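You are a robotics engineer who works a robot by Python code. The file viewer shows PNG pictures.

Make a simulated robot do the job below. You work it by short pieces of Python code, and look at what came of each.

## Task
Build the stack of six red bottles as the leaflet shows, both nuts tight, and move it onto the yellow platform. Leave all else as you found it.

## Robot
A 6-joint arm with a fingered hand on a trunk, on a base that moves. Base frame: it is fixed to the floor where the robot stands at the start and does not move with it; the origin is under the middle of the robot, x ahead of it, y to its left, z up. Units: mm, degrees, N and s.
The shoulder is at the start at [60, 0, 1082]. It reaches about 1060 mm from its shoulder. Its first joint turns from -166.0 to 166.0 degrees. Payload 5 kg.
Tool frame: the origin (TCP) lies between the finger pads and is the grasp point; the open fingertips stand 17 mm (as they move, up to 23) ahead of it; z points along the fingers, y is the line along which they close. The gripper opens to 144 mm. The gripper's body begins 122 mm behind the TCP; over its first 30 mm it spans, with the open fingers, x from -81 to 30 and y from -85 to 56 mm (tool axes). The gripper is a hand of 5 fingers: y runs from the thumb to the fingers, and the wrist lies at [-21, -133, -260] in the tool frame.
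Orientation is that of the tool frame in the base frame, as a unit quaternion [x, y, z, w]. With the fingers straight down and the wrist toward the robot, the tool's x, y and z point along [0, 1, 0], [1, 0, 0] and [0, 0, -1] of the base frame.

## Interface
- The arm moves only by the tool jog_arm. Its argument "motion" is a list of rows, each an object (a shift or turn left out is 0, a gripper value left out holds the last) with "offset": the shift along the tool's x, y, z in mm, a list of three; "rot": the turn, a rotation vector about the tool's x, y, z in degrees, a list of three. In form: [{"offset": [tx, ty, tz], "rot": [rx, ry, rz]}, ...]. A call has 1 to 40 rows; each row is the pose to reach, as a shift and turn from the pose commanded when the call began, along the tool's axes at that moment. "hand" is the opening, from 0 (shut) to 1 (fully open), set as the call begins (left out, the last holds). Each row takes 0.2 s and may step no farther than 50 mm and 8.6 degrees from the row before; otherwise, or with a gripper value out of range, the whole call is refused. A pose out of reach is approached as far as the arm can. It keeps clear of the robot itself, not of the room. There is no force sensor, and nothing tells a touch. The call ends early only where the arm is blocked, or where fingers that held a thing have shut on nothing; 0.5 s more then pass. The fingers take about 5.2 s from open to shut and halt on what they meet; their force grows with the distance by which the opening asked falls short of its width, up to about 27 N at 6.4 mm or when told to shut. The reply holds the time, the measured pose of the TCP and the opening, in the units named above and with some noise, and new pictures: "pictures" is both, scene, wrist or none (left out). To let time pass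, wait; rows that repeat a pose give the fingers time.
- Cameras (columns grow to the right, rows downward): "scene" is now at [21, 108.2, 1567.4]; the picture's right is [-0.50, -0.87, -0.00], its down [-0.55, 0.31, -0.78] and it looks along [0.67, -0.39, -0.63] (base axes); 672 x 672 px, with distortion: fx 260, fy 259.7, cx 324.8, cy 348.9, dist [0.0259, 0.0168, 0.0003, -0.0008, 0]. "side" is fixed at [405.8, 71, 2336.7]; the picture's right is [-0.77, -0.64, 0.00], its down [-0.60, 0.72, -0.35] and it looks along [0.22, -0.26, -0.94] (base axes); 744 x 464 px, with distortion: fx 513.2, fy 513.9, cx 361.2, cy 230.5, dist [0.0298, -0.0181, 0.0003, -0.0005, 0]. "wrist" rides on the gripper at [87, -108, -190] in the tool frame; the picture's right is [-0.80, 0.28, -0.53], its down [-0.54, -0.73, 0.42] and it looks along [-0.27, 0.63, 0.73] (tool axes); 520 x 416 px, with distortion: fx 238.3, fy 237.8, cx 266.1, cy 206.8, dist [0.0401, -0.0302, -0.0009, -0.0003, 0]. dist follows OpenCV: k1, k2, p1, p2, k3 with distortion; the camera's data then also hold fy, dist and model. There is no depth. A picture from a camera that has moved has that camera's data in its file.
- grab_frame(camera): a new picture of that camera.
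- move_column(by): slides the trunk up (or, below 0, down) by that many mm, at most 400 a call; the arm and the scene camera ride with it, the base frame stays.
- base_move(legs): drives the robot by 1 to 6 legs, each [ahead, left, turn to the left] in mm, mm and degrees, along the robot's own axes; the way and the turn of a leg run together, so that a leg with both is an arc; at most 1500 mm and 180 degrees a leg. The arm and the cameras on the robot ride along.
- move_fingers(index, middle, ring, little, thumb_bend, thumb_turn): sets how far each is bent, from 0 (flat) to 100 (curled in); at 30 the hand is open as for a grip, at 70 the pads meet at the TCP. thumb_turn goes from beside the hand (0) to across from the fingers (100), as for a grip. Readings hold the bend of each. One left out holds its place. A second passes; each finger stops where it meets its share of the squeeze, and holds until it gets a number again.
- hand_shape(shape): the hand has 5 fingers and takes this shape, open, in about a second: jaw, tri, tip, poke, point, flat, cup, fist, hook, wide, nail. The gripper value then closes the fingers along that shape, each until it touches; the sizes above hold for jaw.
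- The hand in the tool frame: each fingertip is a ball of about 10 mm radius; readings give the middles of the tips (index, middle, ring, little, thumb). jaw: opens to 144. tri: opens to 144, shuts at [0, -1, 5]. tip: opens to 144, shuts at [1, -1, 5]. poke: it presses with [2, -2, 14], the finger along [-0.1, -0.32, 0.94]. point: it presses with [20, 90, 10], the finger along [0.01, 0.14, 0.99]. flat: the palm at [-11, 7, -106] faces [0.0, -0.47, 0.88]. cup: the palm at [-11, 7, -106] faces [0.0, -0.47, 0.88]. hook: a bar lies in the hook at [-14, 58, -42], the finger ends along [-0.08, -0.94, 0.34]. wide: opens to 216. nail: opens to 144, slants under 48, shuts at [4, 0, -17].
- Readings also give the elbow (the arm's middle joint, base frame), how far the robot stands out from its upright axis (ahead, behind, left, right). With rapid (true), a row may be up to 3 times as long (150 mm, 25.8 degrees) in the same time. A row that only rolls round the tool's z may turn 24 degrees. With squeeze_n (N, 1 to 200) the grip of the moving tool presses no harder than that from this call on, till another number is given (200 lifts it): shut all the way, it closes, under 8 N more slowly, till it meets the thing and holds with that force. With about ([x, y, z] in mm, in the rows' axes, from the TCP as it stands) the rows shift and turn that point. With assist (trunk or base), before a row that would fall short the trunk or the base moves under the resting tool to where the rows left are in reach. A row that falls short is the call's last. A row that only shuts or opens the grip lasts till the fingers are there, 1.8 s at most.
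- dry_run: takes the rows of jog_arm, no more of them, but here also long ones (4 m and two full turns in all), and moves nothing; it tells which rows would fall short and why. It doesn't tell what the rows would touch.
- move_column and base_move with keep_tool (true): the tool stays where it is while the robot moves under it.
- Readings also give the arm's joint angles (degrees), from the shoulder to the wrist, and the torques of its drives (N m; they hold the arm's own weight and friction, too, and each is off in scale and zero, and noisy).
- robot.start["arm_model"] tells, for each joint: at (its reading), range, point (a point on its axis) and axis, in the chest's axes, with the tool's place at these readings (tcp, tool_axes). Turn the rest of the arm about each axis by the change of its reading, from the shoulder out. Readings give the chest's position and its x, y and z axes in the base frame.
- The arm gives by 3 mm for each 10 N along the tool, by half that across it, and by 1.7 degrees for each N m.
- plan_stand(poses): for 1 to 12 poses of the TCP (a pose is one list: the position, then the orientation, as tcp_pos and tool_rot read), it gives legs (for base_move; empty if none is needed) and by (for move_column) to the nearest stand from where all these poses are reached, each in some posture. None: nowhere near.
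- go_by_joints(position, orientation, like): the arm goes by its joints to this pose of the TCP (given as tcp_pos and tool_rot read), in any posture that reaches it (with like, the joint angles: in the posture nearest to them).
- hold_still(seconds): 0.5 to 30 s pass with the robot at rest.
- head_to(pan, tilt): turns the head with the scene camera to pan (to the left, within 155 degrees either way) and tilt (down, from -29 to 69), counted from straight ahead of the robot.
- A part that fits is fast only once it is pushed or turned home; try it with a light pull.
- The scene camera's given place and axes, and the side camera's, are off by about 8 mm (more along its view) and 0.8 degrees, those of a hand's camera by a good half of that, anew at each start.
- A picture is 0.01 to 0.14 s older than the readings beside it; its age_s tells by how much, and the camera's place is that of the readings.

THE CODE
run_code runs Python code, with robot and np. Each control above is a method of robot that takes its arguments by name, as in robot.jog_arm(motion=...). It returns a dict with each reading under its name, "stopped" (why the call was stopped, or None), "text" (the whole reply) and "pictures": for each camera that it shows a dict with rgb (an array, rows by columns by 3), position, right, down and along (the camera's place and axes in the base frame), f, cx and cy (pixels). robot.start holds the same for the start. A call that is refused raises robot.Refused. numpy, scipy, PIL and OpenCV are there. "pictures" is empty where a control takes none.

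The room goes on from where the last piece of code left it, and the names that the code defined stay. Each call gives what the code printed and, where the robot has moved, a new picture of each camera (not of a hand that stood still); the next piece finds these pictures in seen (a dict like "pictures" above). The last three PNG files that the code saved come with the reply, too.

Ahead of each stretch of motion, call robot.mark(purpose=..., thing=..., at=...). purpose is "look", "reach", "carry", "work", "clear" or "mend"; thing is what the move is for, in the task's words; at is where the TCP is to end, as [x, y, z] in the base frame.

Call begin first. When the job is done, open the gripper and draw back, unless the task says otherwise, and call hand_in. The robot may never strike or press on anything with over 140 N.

Request:
begin()

```text
The code runs in /workdir/runs/start0.
time_s: 0.0
tcp_pos: [167.6, -423.7, 1056.7]
tool_rot: [0.707, 0.707, 0.0, 0.0]
finger_gap: 143.8
shape: jaw
bend: [30.0, 30.0, 30.0, 30.0, 30.0, 97.0]
fingertips: [[9.1, 80.4, 5.0], [-15.5, 82.1, 5.7], [-39.2, 81.5, 0.6], [-61.2, 80.2, -26.0], [0.0, -83.0, 3.3]]
joint angles: [93.3, 1.8, 0.0, 110.2, 12.5, 88.7, -132.2]
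joint torques: [-0.28, -13.41, -0.29, -20.07, 2.25, 2.06, -0.09]
elbow: [56.5, -51.1, 1436.1]
trunk travel left (down, up): [-491.0, 99.0]
robot x, y, heading: [-1.2, 4.2, 0.0]
stands out: [319.0, 319.0, 319.0, 513.0]
chest position: [0.1, -1.4, 1082.7]
chest axes: [[1.0, 0.0, 0.0003], [0.0, 1.0, 0.0007], [-0.0003, -0.0007, 1.0]]
head pan, tilt: [-29.8, 39.0]
at 0 s; pictures: scene, wrist, side
```

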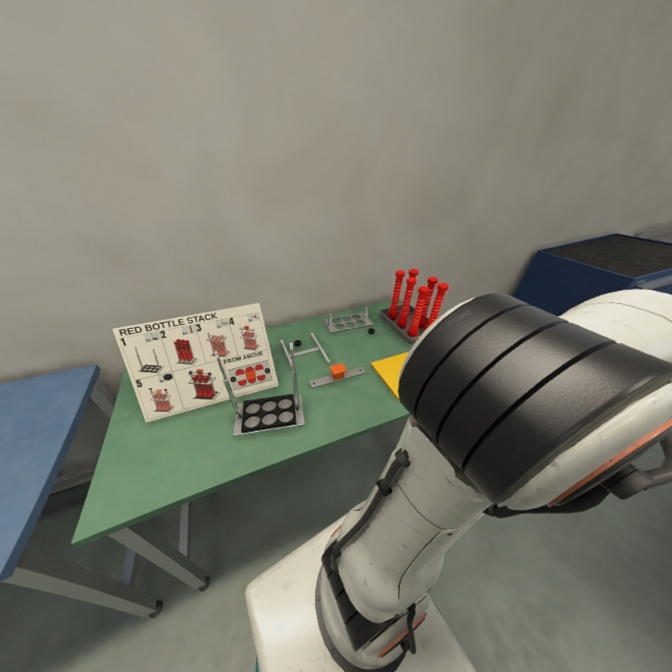

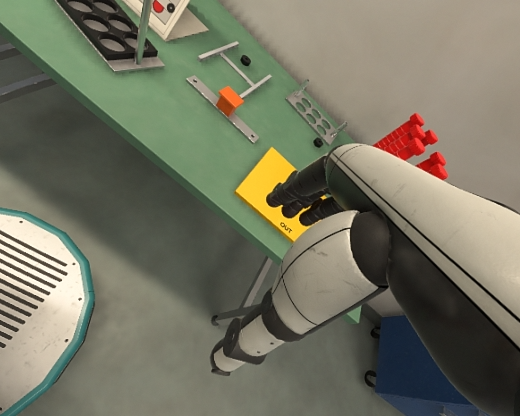

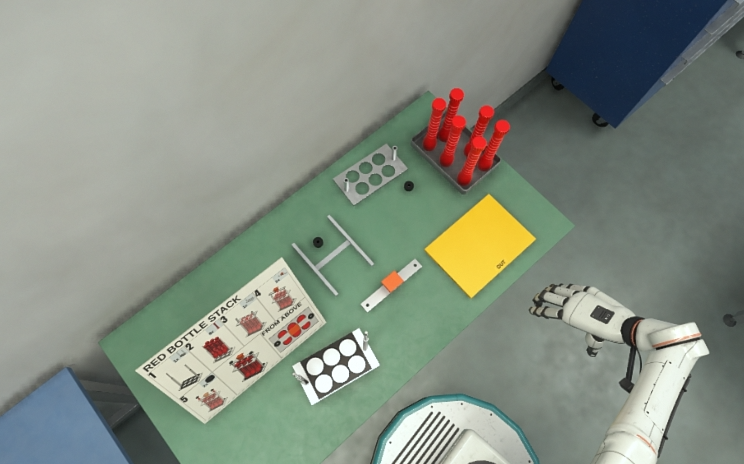

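```python
from PIL import Image
import cv2
print(robot.start.keys())
print(robot.start['arm_model'])
P=robot.start['pictures']
for k,v in P.items(): print(k,{a:b for a,b in v.items() if a!='rgb'})
def crop(img,box,s,name):
    Image.fromarray(np.asarray(img).astype(np.uint8)).crop(box).resize((int((box[2]-box[0])*s),int((box[3]-box[1])*s)),Image.LANCZOS).save(name)
crop(P['scene']['rgb'],(100,290,320,450),6,'a.png')
crop(P['side']['rgb'],(120,240,400,440),5,'b.png')
crop(P['side']['rgb'],(280,70,560,320),5,'c.png')
```

```text
dict_keys(['stopped', 'text', 'time_s', 'tcp_pos', 'tool_rot', 'finger_gap', 'shape', 'bend', 'fingertips', 'joint angles', 'joint torques', 'elbow', 'trunk travel left (down, up)', 'robot x, y, heading', 'stands out', 'chest position', 'chest axes', 'head pan, tilt', 'pictures', 'arm_model'])
{'at': [93.29, 1.81, 0.0, 110.19, 12.51, 88.71, -132.19], 'range': [[-164.0, 164.0], [-84.0, 118.0], [0.0, 0.0], [2.0, 147.0], [-164.0, 164.0], [-164.0, 164.0], [-172.0, 172.0]], 'point': [[60.3, 0.6, -171.4], [60.3, 0.8, 0.2], [60.2, -2.5, 106.3], [57.6, -49.2, 352.6], [49.8, -185.4, 339.8], [34.9, -443.7, 235.5], [77.0, -443.7, 179.6]], 'axis': [[-0.0003, -0.0007, -1.0], [0.9984, -0.0573, -0.0003], [0.0, 0.0, 0.0], [0.9984, -0.0573, -0.0003], [-0.0533, -0.926, -0.3738], [0.8134, -0.5816, -0.0133], [0.6015, -0.0005, -0.7989]], 'slides': [False, False, False, False, False, False, False], 'tcp': [168.1, -422.6, -24.8], 'tool_axes': [[0.0, 1.0, -0.0006], [1.0, 0.0, -0.0004], [-0.0004, -0.0006, -1.0]]}
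scene {'position': array([  21. ,  108.2, 1567.4]), 'right': array([-4.966e-01, -8.680e-01, -8.000e-04]), 'down': array([-0.5463,  0.3132, -0.7768]), 'along': array([ 0.6745, -0.3853, -0.6297]), 'f': 260.0, 'cx': 324.8, 'cy': 348.9, 'fy': 259.7, 'dist': array([ 0.0259,  0.0168,  0.0003, -0.0008,  0.    ]), 'model': 'radial', 'age_s': 0.028}
wrist {'position': array([  59.1, -336.2, 1245.3]), 'right': array([ 0.2831, -0.7963,  0.5346]), 'down': array([-0.7249, -0.5426, -0.4245]), 'along': array([ 0.628 , -0.2674, -0.7308]), 'f': 238.3, 'cx': 266.1, 'cy': 206.8, 'fy': 237.8, 'dist': array([ 0.0401, -0.0302, -0.0009, -0.0003,  0.    ]), 'model': 'radial', 'age_s': 0.041}
side {'position': array([ 405.8,   71. , 2336.7]), 'right': array([-0.7652, -0.6437,  0.    ]), 'down': array([-0.6042,  0.7182, -0.3451]), 'along': array([ 0.2222, -0.2641, -0.9386]), 'f': 513.2, 'cx': 361.2, 'cy': 230.5, 'fy': 513.9, 'dist': array([ 0.0298, -0.0181,  0.0003, -0.0005,  0.    ]), 'model': 'radial', 'age_s': 0.062}
at 0 s; pictures: a.png, b.png, c.png
```

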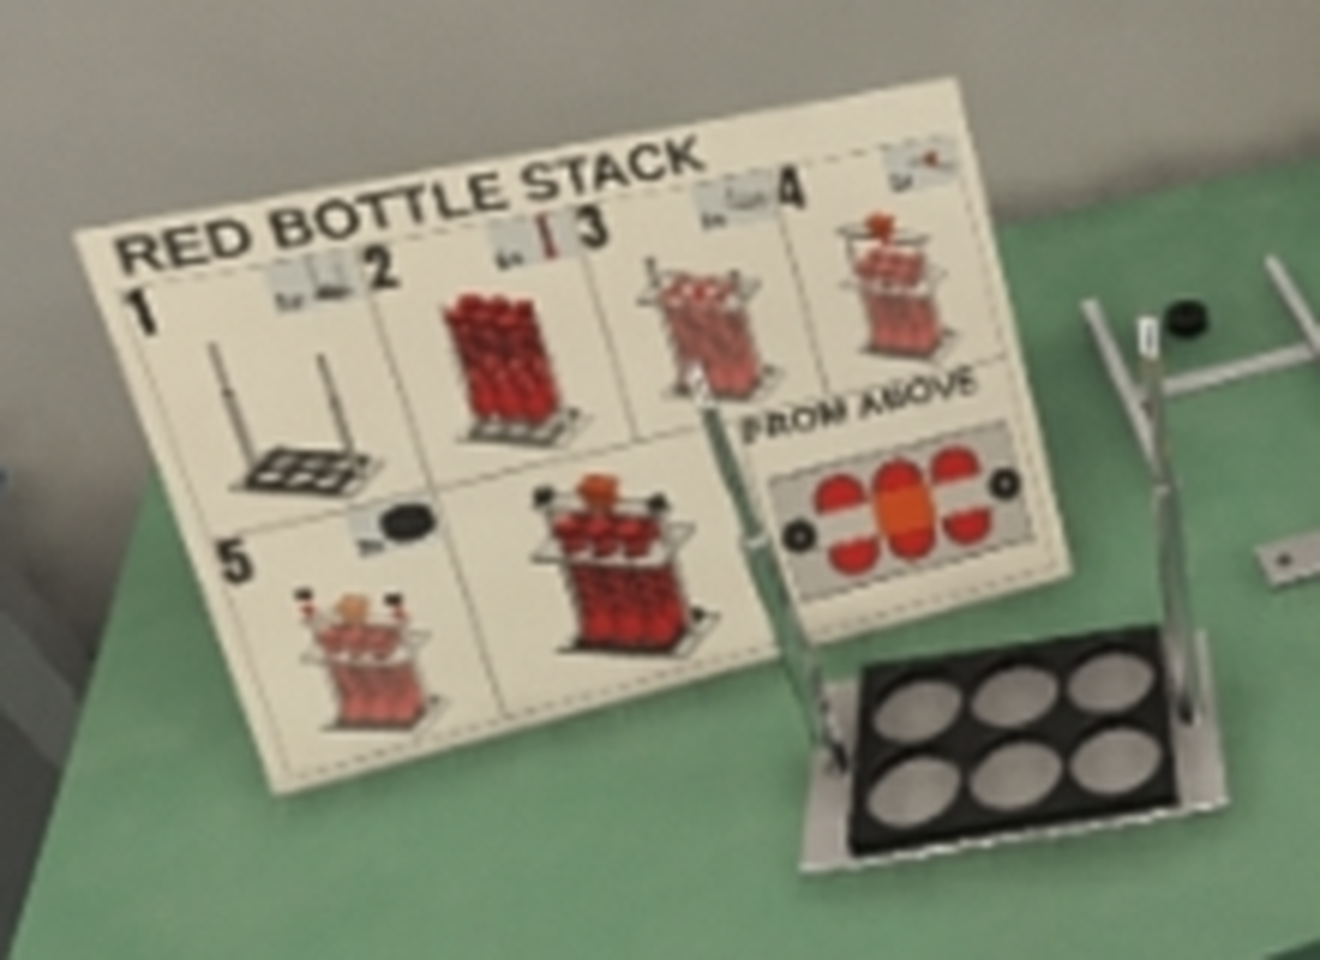

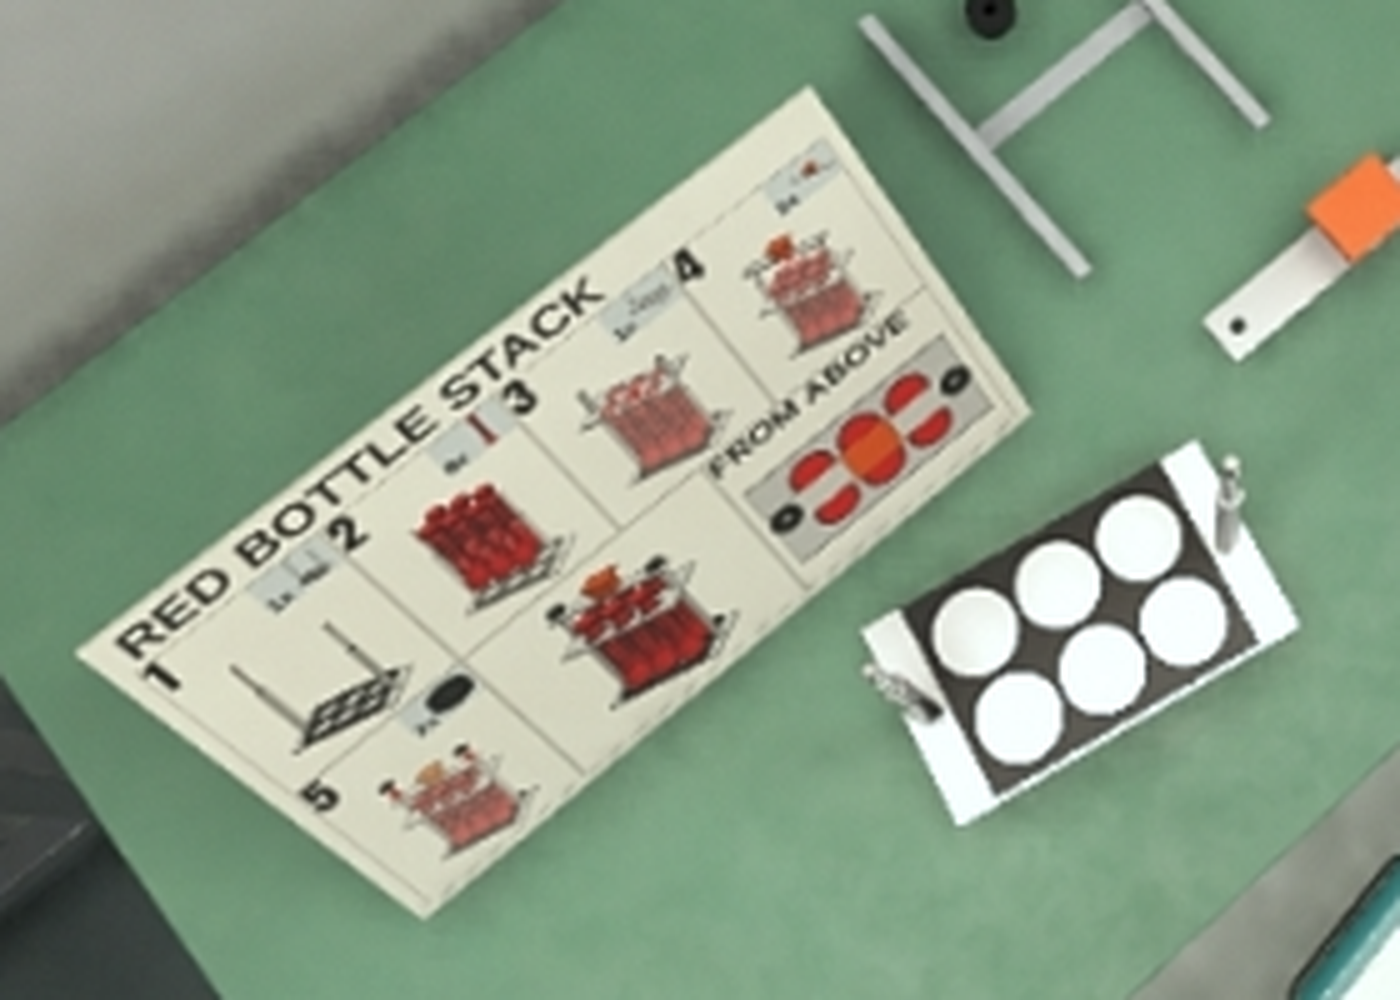

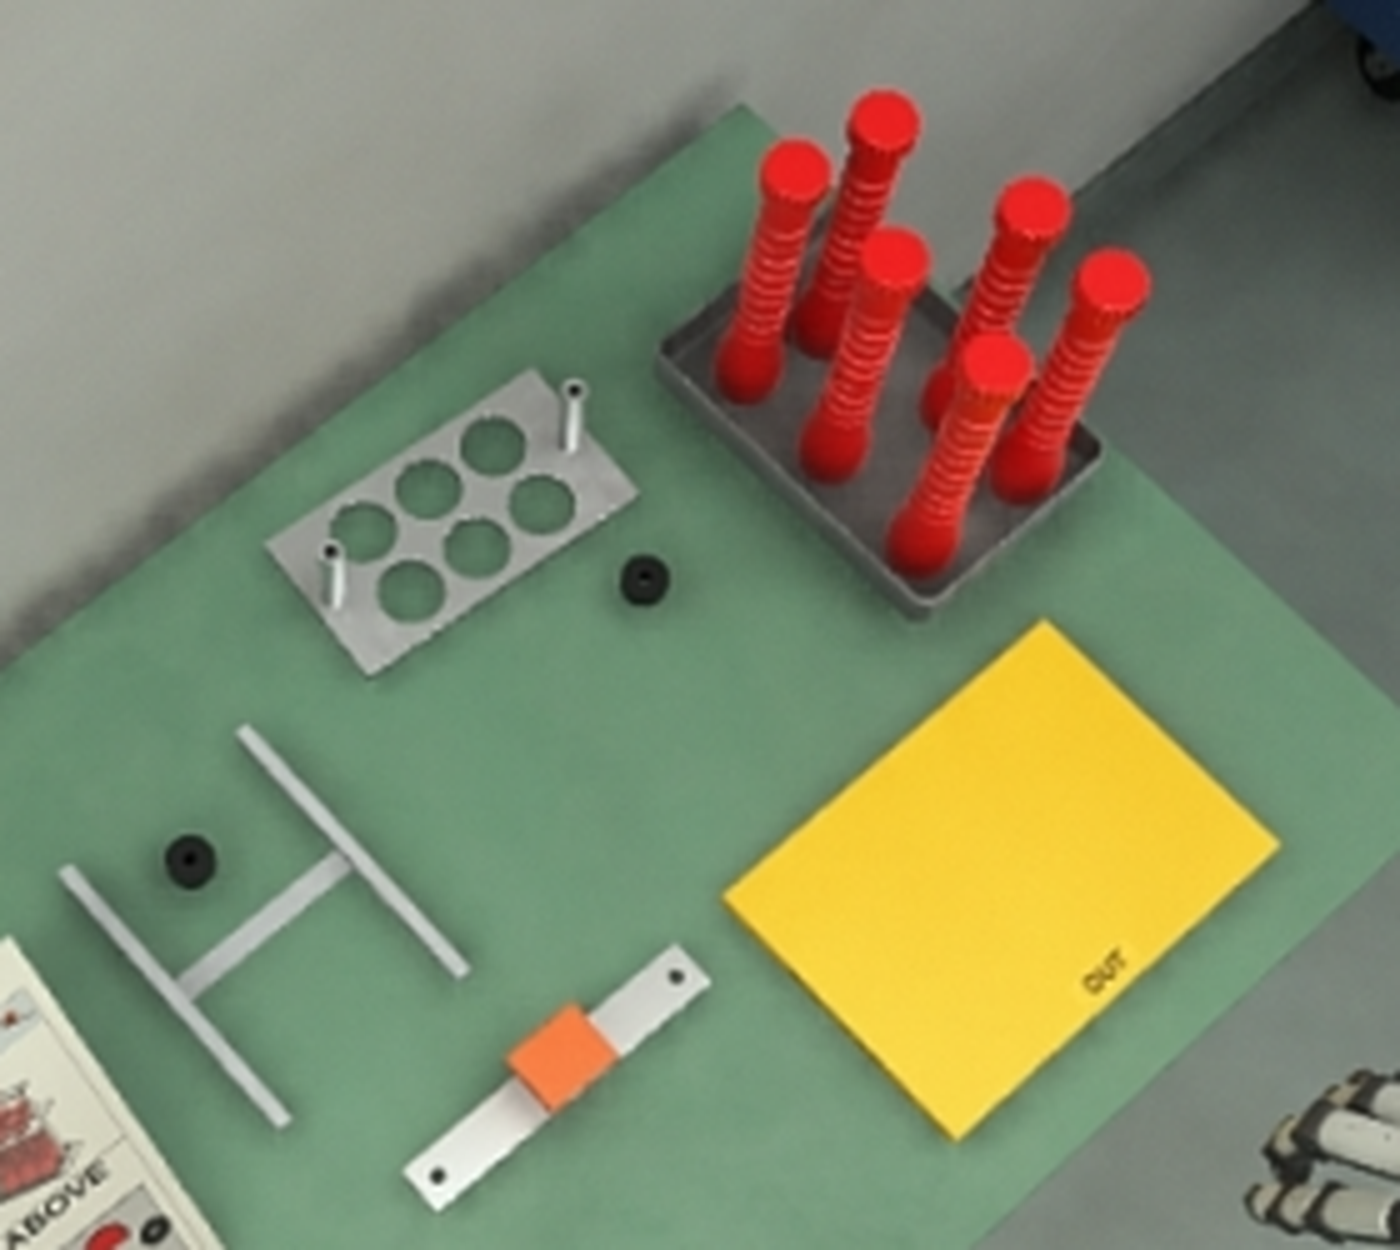

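```python
from scipy.spatial.transform import Rotation as Rot, Slerp
from scipy.optimize import least_squares
np.set_printoptions(precision=1,suppress=True,linewidth=160)
def grab(cam,n=1):
    fr=[robot.grab_frame(camera=cam)['pictures'][cam] for _ in range(n)]
    c=dict(fr[-1]); c['rgb']=np.mean([f['rgb'].astype(float) for f in fr],0)
    for k in ['position','right','down','along']: c[k]=np.mean([f[k] for f in fr],0)
    return c
def Kof(c): return np.array([[c['f'],0,c['cx']],[0,c.get('fy',c['f']),c['cy']],[0,0,1.]])
def Rof(c):
    R=np.array([c['right'],c['down'],c['along']],float).T
    u,s,vt=np.linalg.svd(R); return u@vt
def ray(c,uv):
    p=cv2.undistortPointsIter(np.array(uv,float).reshape(-1,1,2),Kof(c),np.array(c['dist'],float),None,None,(3,50,1e-9)).reshape(-1,2)
    d=np.c_[p,np.ones(len(p))]@Rof(c).T
    d/=np.linalg.norm(d,axis=1)[:,None]
    return d[0] if np.ndim(uv)==1 else d
def proj(c,X):
    Xc=(np.atleast_2d(np.array(X,float))-c['position'])@Rof(c)
    x=Xc[:,0]/Xc[:,2];y=Xc[:,1]/Xc[:,2];k1,k2,p1,p2,k3=c['dist'];r2=x*x+y*y
    f=1+k1*r2+k2*r2*r2+k3*r2**3
    u=(x*f+2*p1*x*y+p2*(r2+2*x*x))*c['f']+c['cx']; v=(y*f+p1*(r2+2*y*y)+2*p2*x*y)*c['fy']+c['cy']
    o=np.c_[u,v]
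    return o[0] if np.ndim(X)==1 else o
def onz(c,uv,z):
    d=ray(c,uv); 
    if d.ndim==1: return c['position']+d*(z-c['position'][2])/d[2]
    return c['position']+d*((z-c['position'][2])/d[:,2])[:,None]
def tri(obs):
    A=np.zeros((3,3));b=np.zeros(3)
    for c,uv in obs:
        d=ray(c,uv);M=np.eye(3)-np.outer(d,d);A+=M;b+=M@c['position']
    X=np.linalg.solve(A,b)
    return X,[np.round(proj(c,X)-uv,1) for c,uv in obs]
from PIL import ImageDraw
def view(c,box,s,name,pts=None,lines=None,grid=10,gamma=1.0):
    img=np.clip(c['rgb'],0,255).astype(np.float32)
    if gamma!=1: img=255*(img/255)**gamma
    x0,y0,x1,y1=box
    M=np.array([[1/s,0,x0+0.5/s-0.5],[0,1/s,y0+0.5/s-0.5]])
    o=cv2.warpAffine(img,M,(int((x1-x0)*s),int((y1-y0)*s)),flags=cv2.INTER_CUBIC|cv2.WARP_INVERSE_MAP)
    im=Image.fromarray(np.clip(o,0,255).astype(np.uint8));d=ImageDraw.Draw(im)
    T=lambda p:((p[0]-x0+0.5)*s-0.5,(p[1]-y0+0.5)*s-0.5)
    if grid:
        for x in range(int(np.ceil(x0/grid))*grid,int(x1),grid):
            u=T((x,0))[0]; d.line([(u,0),(u,8)],fill=(255,255,0)); d.text((u+2,8),str(x),fill=(255,255,0))
            for y in range(int(np.ceil(y0/grid))*grid,int(y1),grid):
                v=T((0,y))[1]; d.ellipse([u-1,v-1,u+1,v+1],fill=(0,255,255))
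        for y in range(int(np.ceil(y0/grid))*grid,int(y1),grid):
            v=T((0,y))[1]; d.line([(0,v),(8,v)],fill=(255,255,0)); d.text((10,v-5),str(y),fill=(255,255,0))
    if pts is not None:
        for p in np.atleast_2d(pts):
            u,v=T(p); d.line([(u-5,v),(u+5,v)],fill=(255,0,255)); d.line([(u,v-5),(u,v+5)],fill=(255,0,255))
    if lines is not None:
        for L in lines: d.line([T(p) for p in L],fill=(0,90,255),width=1)
    im.save(name)
S0=grab('scene',10);D0=grab('side',10);W0=grab('wrist',10)
view(S0,(210,300,390,450),7,'a.png')
view(W0,(40,0,360,170),4,'b.png',grid=20)
view(S0,(310,255,470,385),8,'c.png')
```

```text
at 0 s; pictures: a.png, b.png, c.png
```

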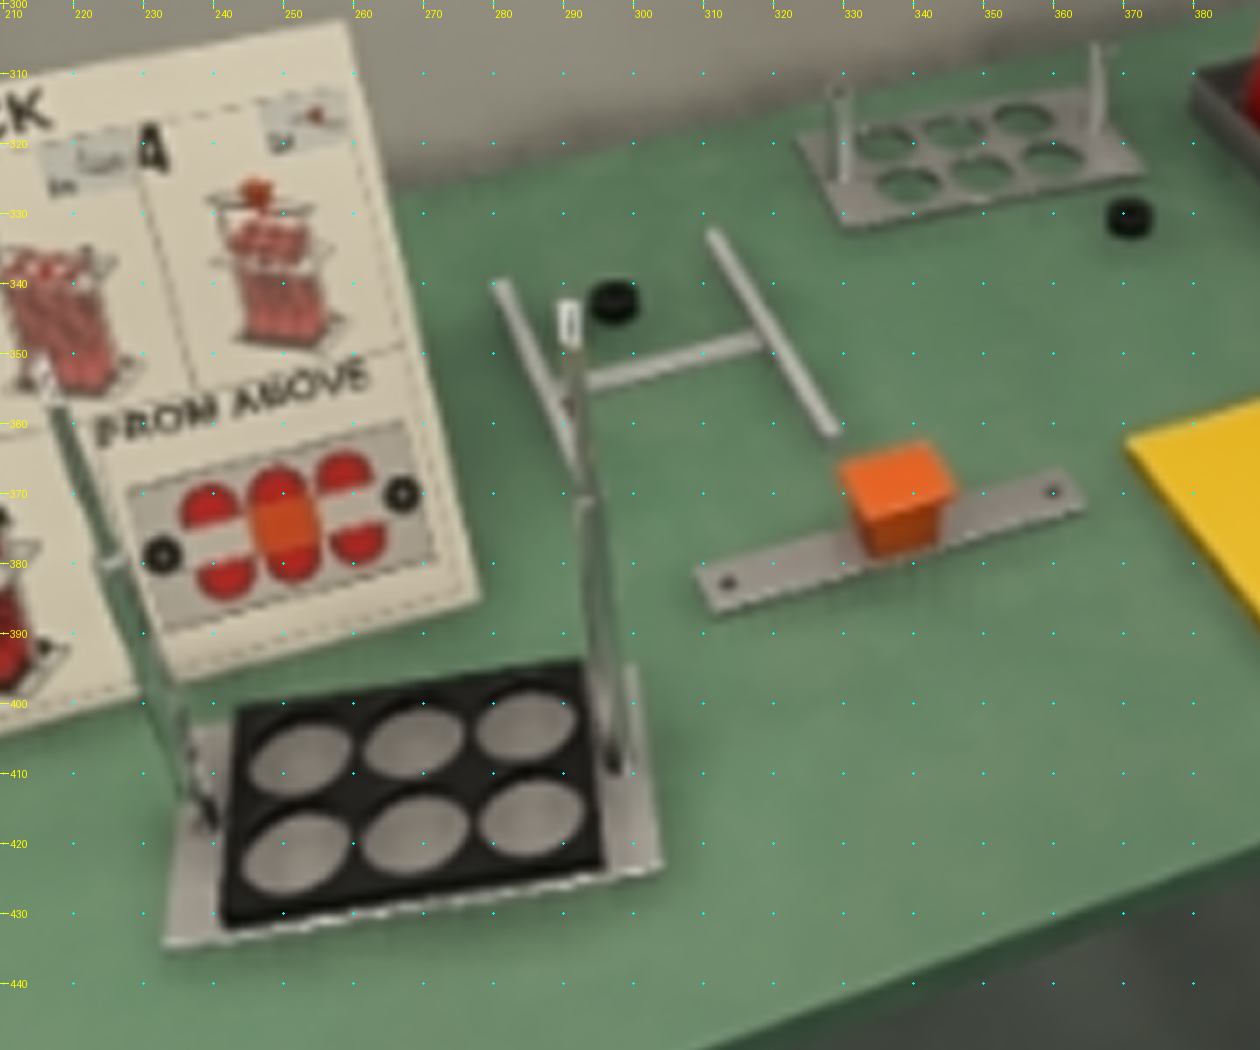

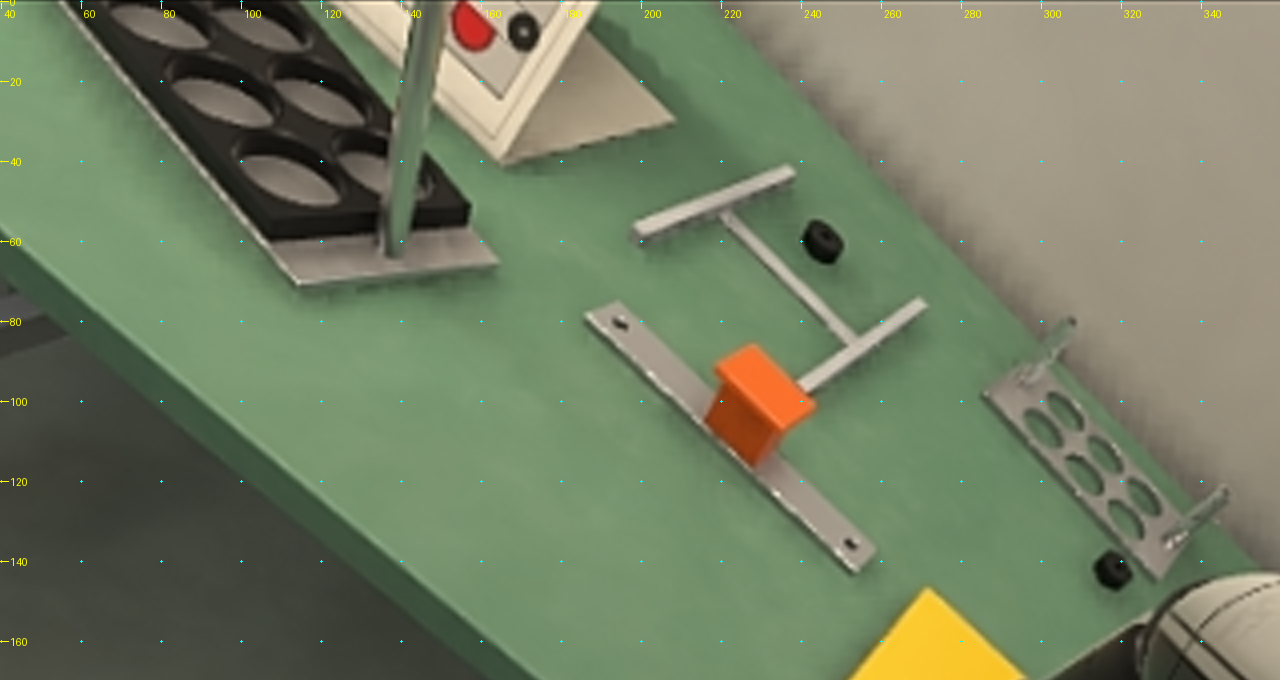

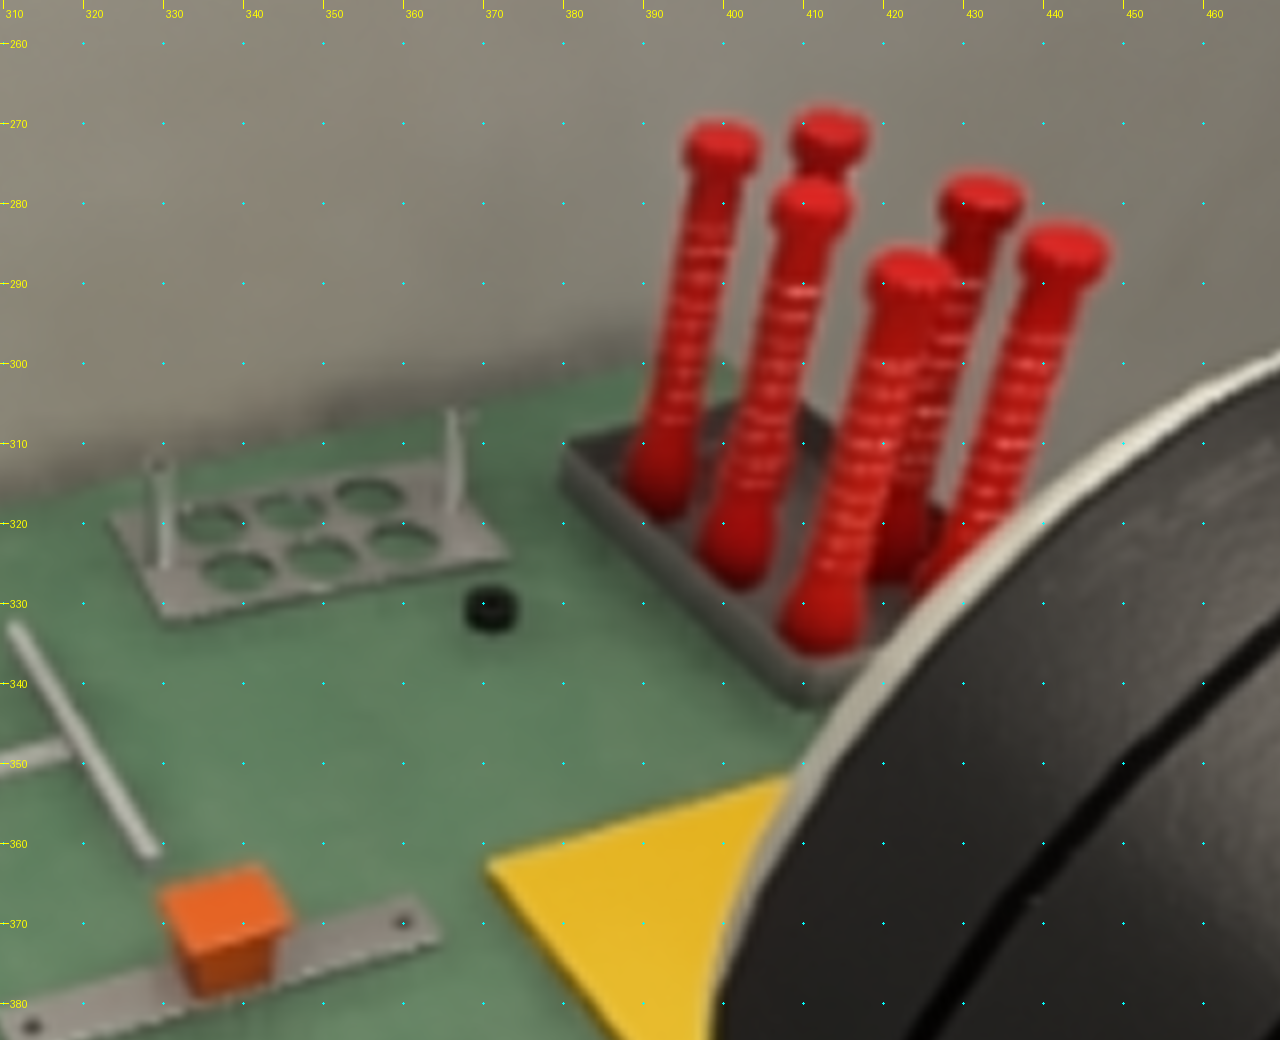

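```python
view(D0,(280,250,440,410),8,'a.png')
view(D0,(320,80,520,220),7,'b.png')
view(W0,(225,100,465,260),6,'c.png')
```

```text
at 0 s; pictures: a.png, b.png, c.png
```

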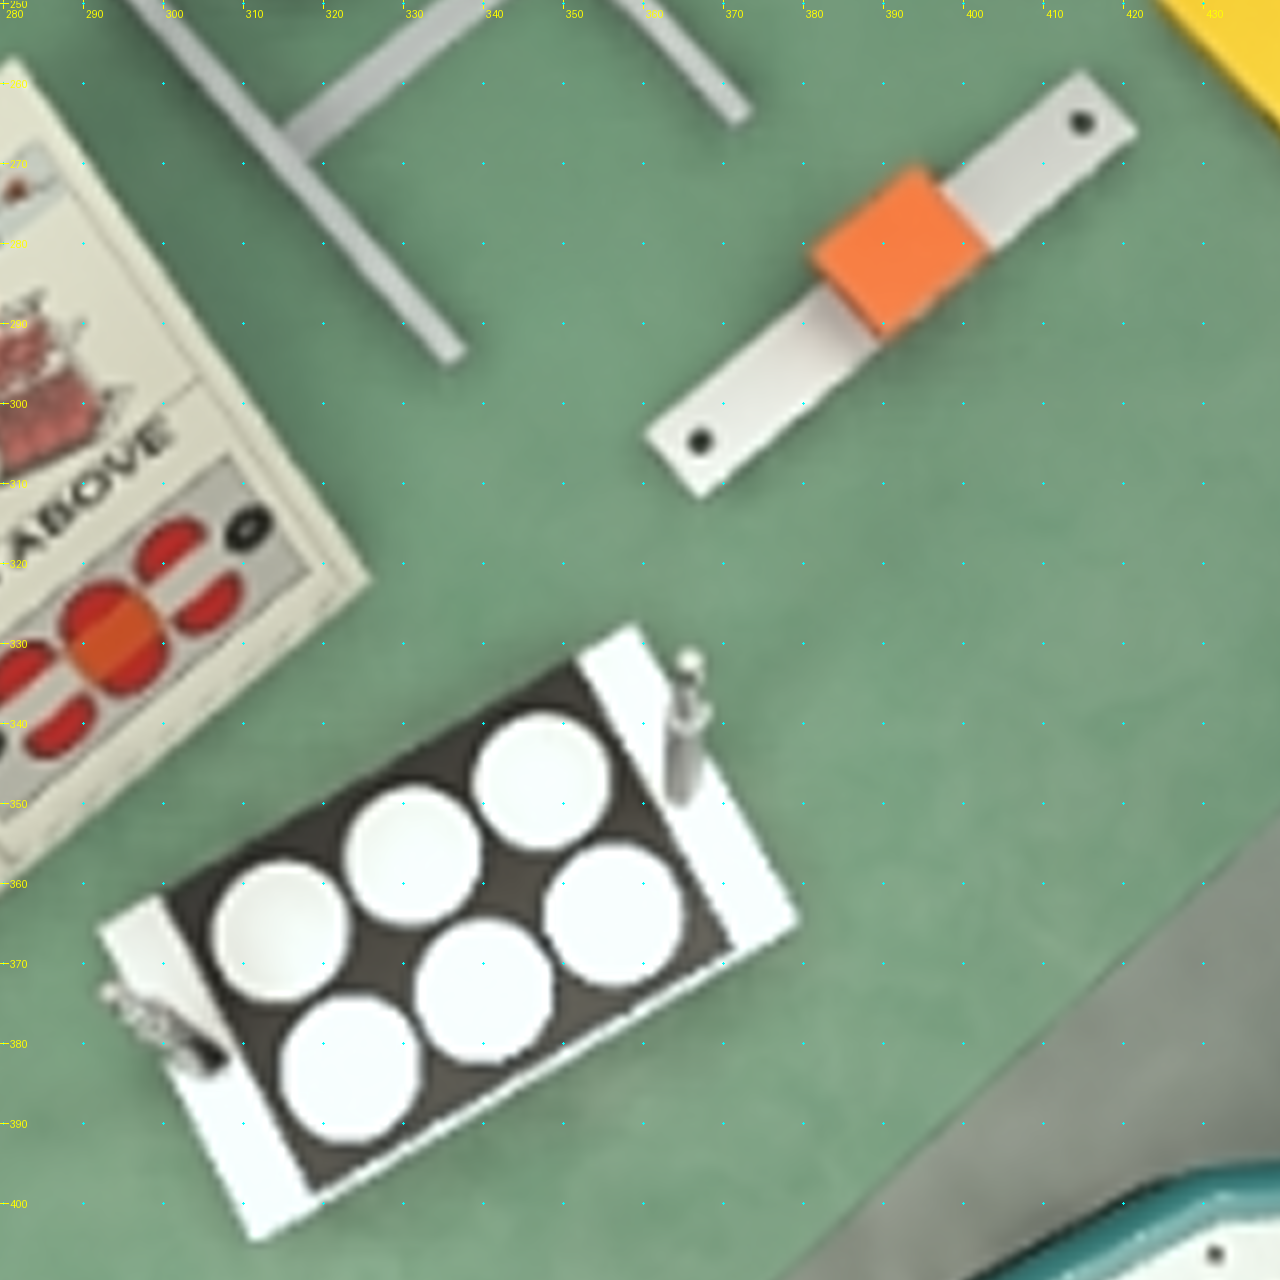

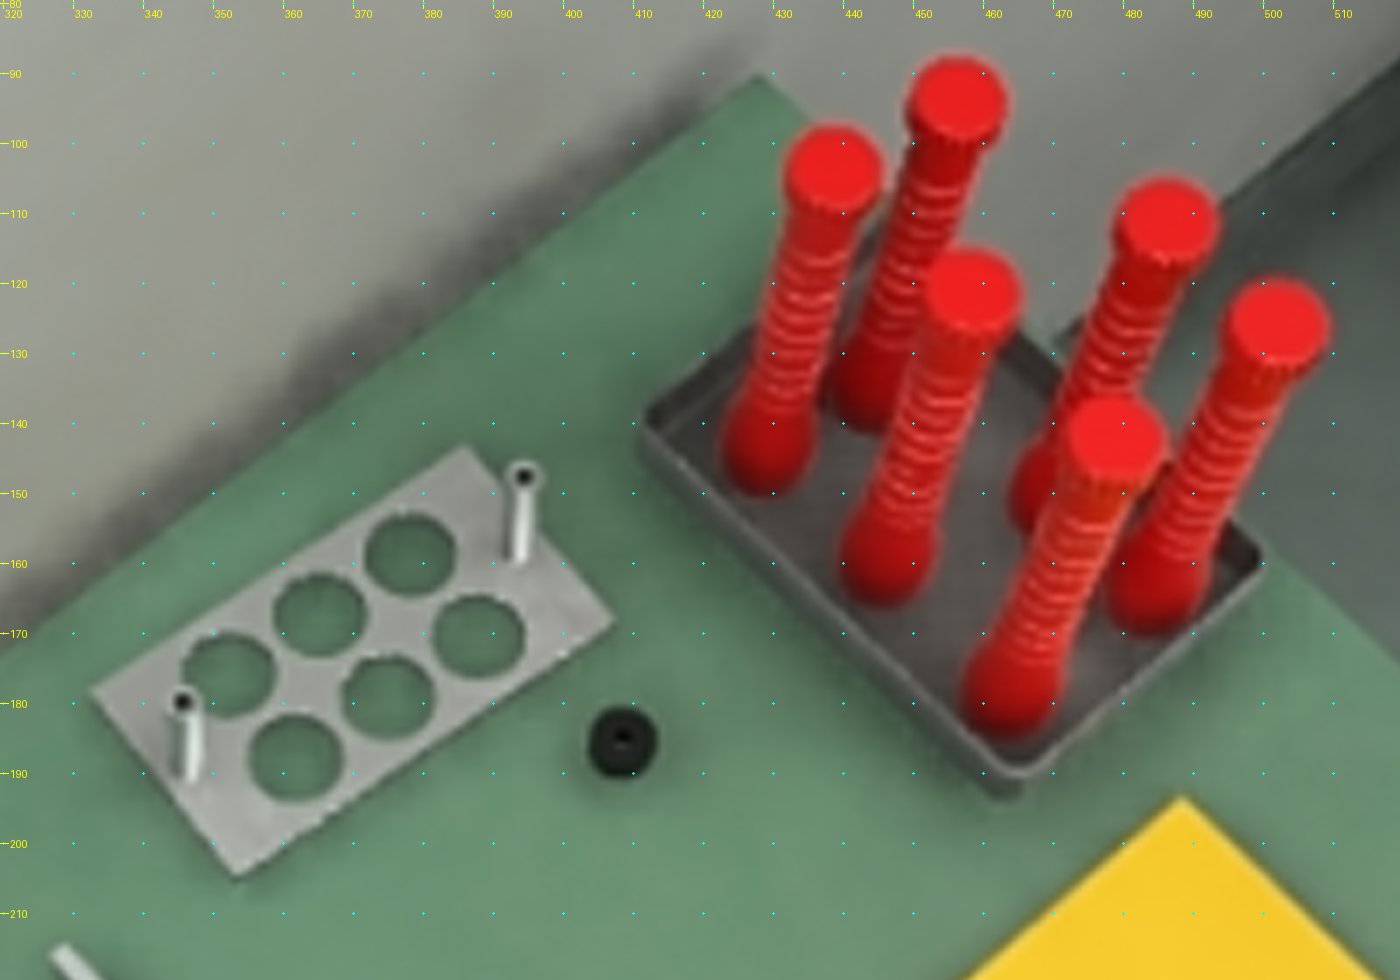

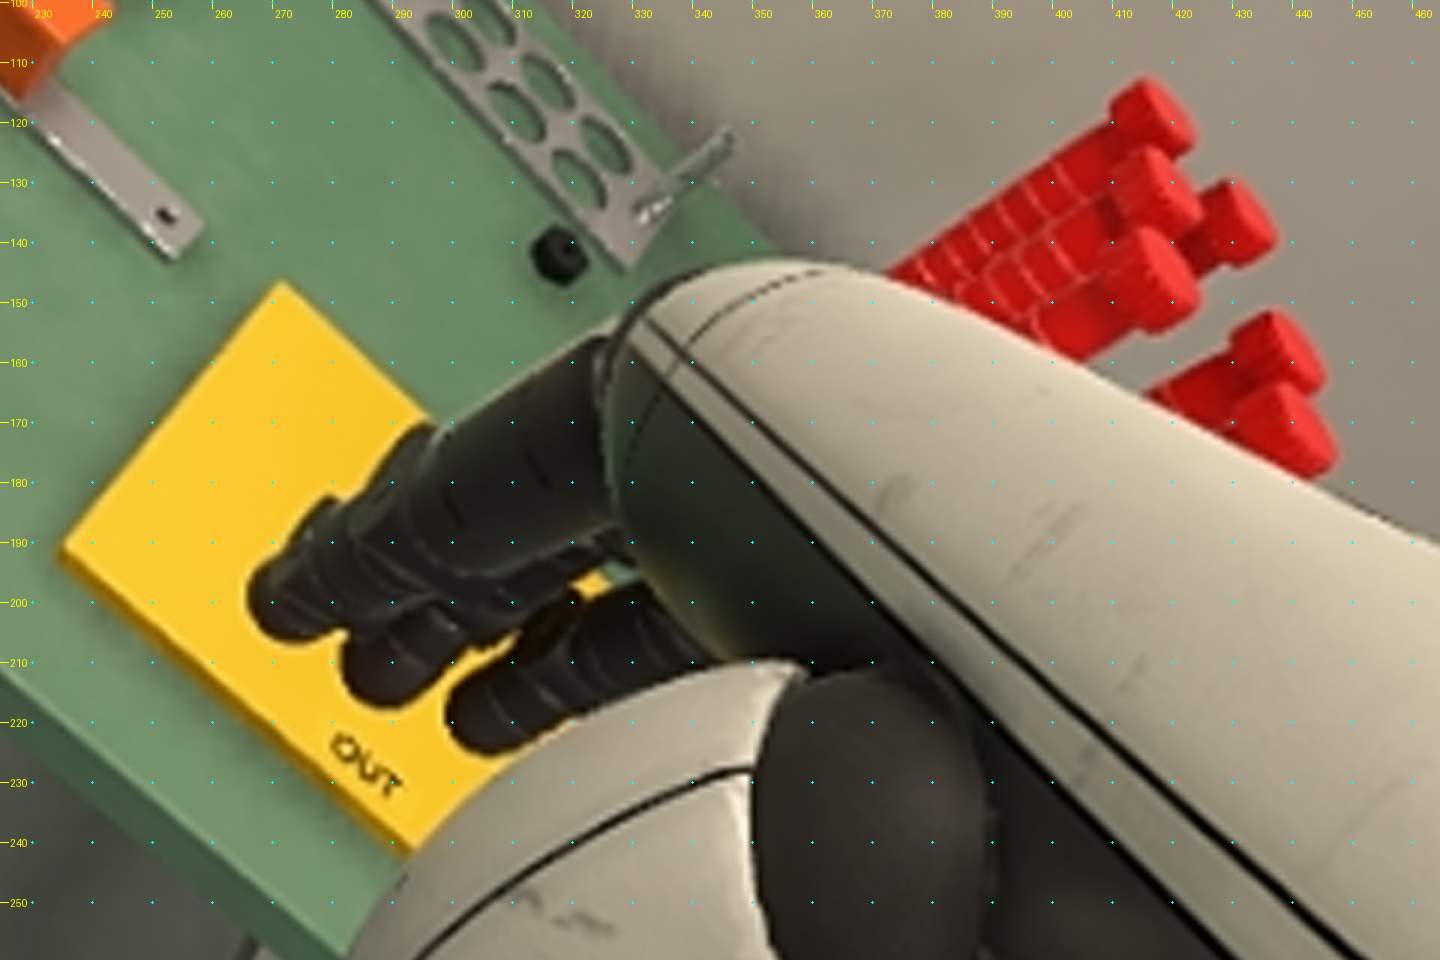

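```python
def Z(x0,y0,s,d): return {k:np.array([x0+(u+0.5)/s-0.5,y0+(v+0.5)/s-0.5]) for k,(u,v) in d.items()}
oD={**Z(280,250,8,dict(bFL=(97,930),bFR=(635,622),bNR=(801,920),bNL=(254,1245),hL=(700,441),hR=(1081,122),oFL=(808,254),oFR=(917,162),oNR=(992,252),oNL=(883,343),rR=(689,660),rL=(109,992))),
    **Z(320,80,7,dict(pFL=(89,691),pFR=(466,444),pNR=(616,620),pNL=(237,878),sL=(183,701),sR=(524,476),n2=(622,742),A=(834,169),B=(958,99),C=(973,292),D=(1167,220),E=(1116,438),F=(1277,322))),
    **Z(280,70,5,dict(yFL=(723,896),yNL=(957,1141),n1=(190,861),H1=(65,871),H2=(243,731),H3=(462,971),H4=(284,1122)))}
oS={**Z(210,300,7,dict(bNL=(163,945),bNR=(664,866),bFR=(636,663),hL=(728,583),hR=(1053,492),oFL=(836,465),oFR=(928,441),oNR=(957,491),oNL=(862,516),rR=(568,302),rL=(42,368),pFL=(793,138),pNL=(843,227),pNR=(1146,170),sL=(838,92),sR=(1103,48),n1=(614,302),n2=(1129,218),yFL=(1125,439),H1=(500,280),H2=(712,230),H3=(832,433))),
    **Z(310,255,8,dict(A=(723,138),B=(830,125),C=(812,195),D=(982,190),E=(911,268),F=(1065,243)))}
oW={**Z(40,0,4,dict(bNR=(298,283),bFR=(499,263),hL=(620,322),hR=(851,543),oNL=(714,366),oFL=(753,343),oFR=(816,403),oNR=(779,430),pNL=(983,394),pNR=(1157,579),sL=(1070,322),sR=(1224,491),yFL=(927,587),n1=(823,241),n2=(1113,570),H1=(792,170),H2=(924,301),H4=(636,230))),
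    **Z(225,100,6,dict(yNL=(60,546),A=(1169,108),B=(1254,209),E=(1170,262),D=(1298,347),F=(1305,421)))}
def corr(c,p):
    # correction in camera's own axes
    R=Rof(c);o=dict(c);o['position']=np.array(c['position'])+R@p[:3]
    R2=R@Rot.from_rotvec(np.radians(p[3:6])).as_matrix()
    o['right'],o['down'],o['along']=R2.T
    return o
views=[('side',D0,oD),('scene',S0,oS),('wrist',W0,oW)]
PRI={'side':[5,5,8,.5,.5,.5],'scene':[5,5,8,.5,.5,.5],'wrist':[3,3,4,.3,.3,.3]}
def ba(views):
    names=sorted({k for v in views for k in v[2] if sum(k in w[2] for w in views)>1})
    X0=np.array([tri([(c,o[k]) for _,c,o in views if k in o])[0] for k in names])
    cams=['side','scene','wrist']
    def res(x):
        r=[];X=x[18:].reshape(-1,3)
        for n,c,o in views:
            i=cams.index(n);cc=corr(c,x[6*i:6*i+6]);ks=[k for k in o if k in names]
            r+=list(((proj(cc,X[[names.index(k) for k in ks]])-np.array([o[k] for k in ks]))/0.35).ravel())
        for i,n in enumerate(cams): r+=list(x[6*i:6*i+6]/PRI[n])
        g=lambda k:X[names.index(k)]
        for grp in (list('ABCDEF'),['bNL','bNR','bFR'],['hL','hR'],['n1','n2'],['pFL','pNL','pNR'],['H1','H2','H3','H4'],['yFL','yNL']):
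            z=np.array([g(k)[2] for k in grp]); r+=list((z-z.mean())/0.5)
        r.append((g('bNR')[2]-g('pNL')[2])/2)
        return np.array(r)
    s=least_squares(res,np.r_[np.zeros(18),X0.ravel()],loss='soft_l1')
    print('rms',np.sqrt(np.mean(s.fun**2)))
    return {n:s.x[6*i:6*i+6] for i,n in enumerate(cams)},dict(zip(names,s.x[18:].reshape(-1,3)))
CC,X=ba(views)
for k in CC: print(k,np.round(CC[k],2).tolist())
for k in X: print(k,X[k])
Dc=corr(D0,CC['side'])
```

```text
rms 0.5030600117459281
side [-0.79, -1.69, -2.3, 0.26, -0.12, -0.2]
scene [2.96, 6.69, 4.17, -0.96, 0.37, 0.51]
wrist [0.07, -1.15, -1.18, -0.16, -0.03, -0.2]
A [ 791.1 -724.1 1085.6]
B [ 772.6 -784.3 1085.7]
C [ 713.2 -713.7 1085.7]
D [ 672.7 -792.5 1085.5]
E [ 629.9 -696.1 1085.8]
F [ 611.  -781.4 1085.4]
H1 [ 898.4 -182.9  854.2]
H2 [ 877.  -322.2  854.4]
H3 [ 671.7 -290.3  854.1]
H4 [ 691.9 -151.   853.9]
bFR [ 578.9 -120.4  850. ]
bNL [541.6 125.4 850.2]
bNR [467.  -78.7 850.1]
hL [ 603.4 -185.7  851.2]
hR [ 571.8 -372.4  851.2]
n1 [ 843.9 -236.1  854.2]
n2 [ 749.8 -564.6  854.2]
oFL [ 612.5 -257.2  893. ]
oFR [ 603.  -307.7  895. ]
oNL [ 572.  -249.9  891.4]
oNR [ 561.9 -300.1  892.4]
pFL [ 954.  -428.5  849. ]
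pNL [ 841.6 -402.4  849. ]
pNR [ 792.5 -613.   849.2]
rL [ 593.4   91.9 1128. ]
rR [ 527.3  -86.1 1131.6]
sL [ 895.  -428.8  915.8]
sR [ 850.8 -612.1  916.8]
yFL [ 581.5 -430.1  853.6]
yNL [ 383.1 -399.4  853.5]
at 0 s; pictures: none, as the robot has not moved
```

```python
pk=Z(280,250,8,dict(FL=(280,931),FM=(413,855),FR=(542,781),NL=(351,1069),NM=(484,991),NR=(613,914)))
for k,v in pk.items(): print(k,onz(Dc,v,856))
ph=Z(320,80,7,dict(FL=(229,674),FM=(320,614),FR=(410,554),NL=(296,758),NM=(388,697),NR=(479,636)))
for k,v in ph.items(): print(k,onz(Dc,v,849))
for k,v in dict(tFR=(428,90),tNR=(574,226),tFL=(99,345),tN=(324,463),yFR=(488,193),yNR=(535.5,238.4),lNR=(326,322),lNL=(205,423)).items(): print(k,onz(Dc,v,846))
print('leaflet top',tri([(Dc,(281,257)),(corr(S0,CC['scene']),(259,302.5))]),tri([(Dc,(135,370)),(corr(S0,CC['scene']),(112,328))]))
print('bar dist',np.linalg.norm(X['hL']-X['hR']),np.linalg.norm(X['rL']-X['rR']))
def rect(c,q,name):
    H=cv2.getPerspectiveTransform(np.float32(q),np.float32([[0,0],[1400,0],[1400,990],[0,990]]))
    o=cv2.warpPerspective(c['rgb'].astype(np.float32),H,(1400,990),flags=cv2.INTER_LANCZOS4)
    Image.fromarray(np.clip(o,0,255).astype(np.uint8)).save(name)
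rect(S0,[(111.7,328),(259,302.3),(278,385),(145.3,422.4)],'a.png')
rect(D0,[(134.5,370),(281.3,256.7),(326,321.8),(204.6,423.4)],'b.png')
view(W0,(0,0,260,170),5,'c.png',grid=20)
```

```text
FL [603.6  42.7 856. ]
FM [585.2  -6.8 856. ]
FR [567.2 -55.5 856. ]
NL [553.7  61.  856. ]
NM [535.7  11.7 856. ]
NR [518.3 -37.1 856. ]
FL [ 910.8 -477.1  849. ]
FM [ 898.7 -527.8  849. ]
FR [ 886.8 -578.9  849. ]
NL [ 859.7 -464.6  849. ]
NM [ 847.4 -515.5  849. ]
NR [ 835.2 -566.7  849. ]
tFR [ 926.4 -896.2  846. ]
tNR [ 274.  -791.6  846. ]
tFL [1112.7  394.4  846. ]
tN [419.1 210.  846. ]
yFR [ 542.1 -711.7  846. ]
yNR [ 341.9 -680.5  846. ]
lNR [662.6 -70.6 846. ]
lNL [731.2 344.5 846. ]
leaflet top (array([ 812.2,  -95.2, 1108.2]), [array([ 0.2, -0.2]), array([-0.2,  0. ])]) (array([ 880.6,  321.2, 1109.3]), [array([-0.1,  0.1]), array([ 0.1, -0. ])])
bar dist 189.29345911877473 189.8163164879016
at 0 s; pictures: a.png, b.png, c.png
```

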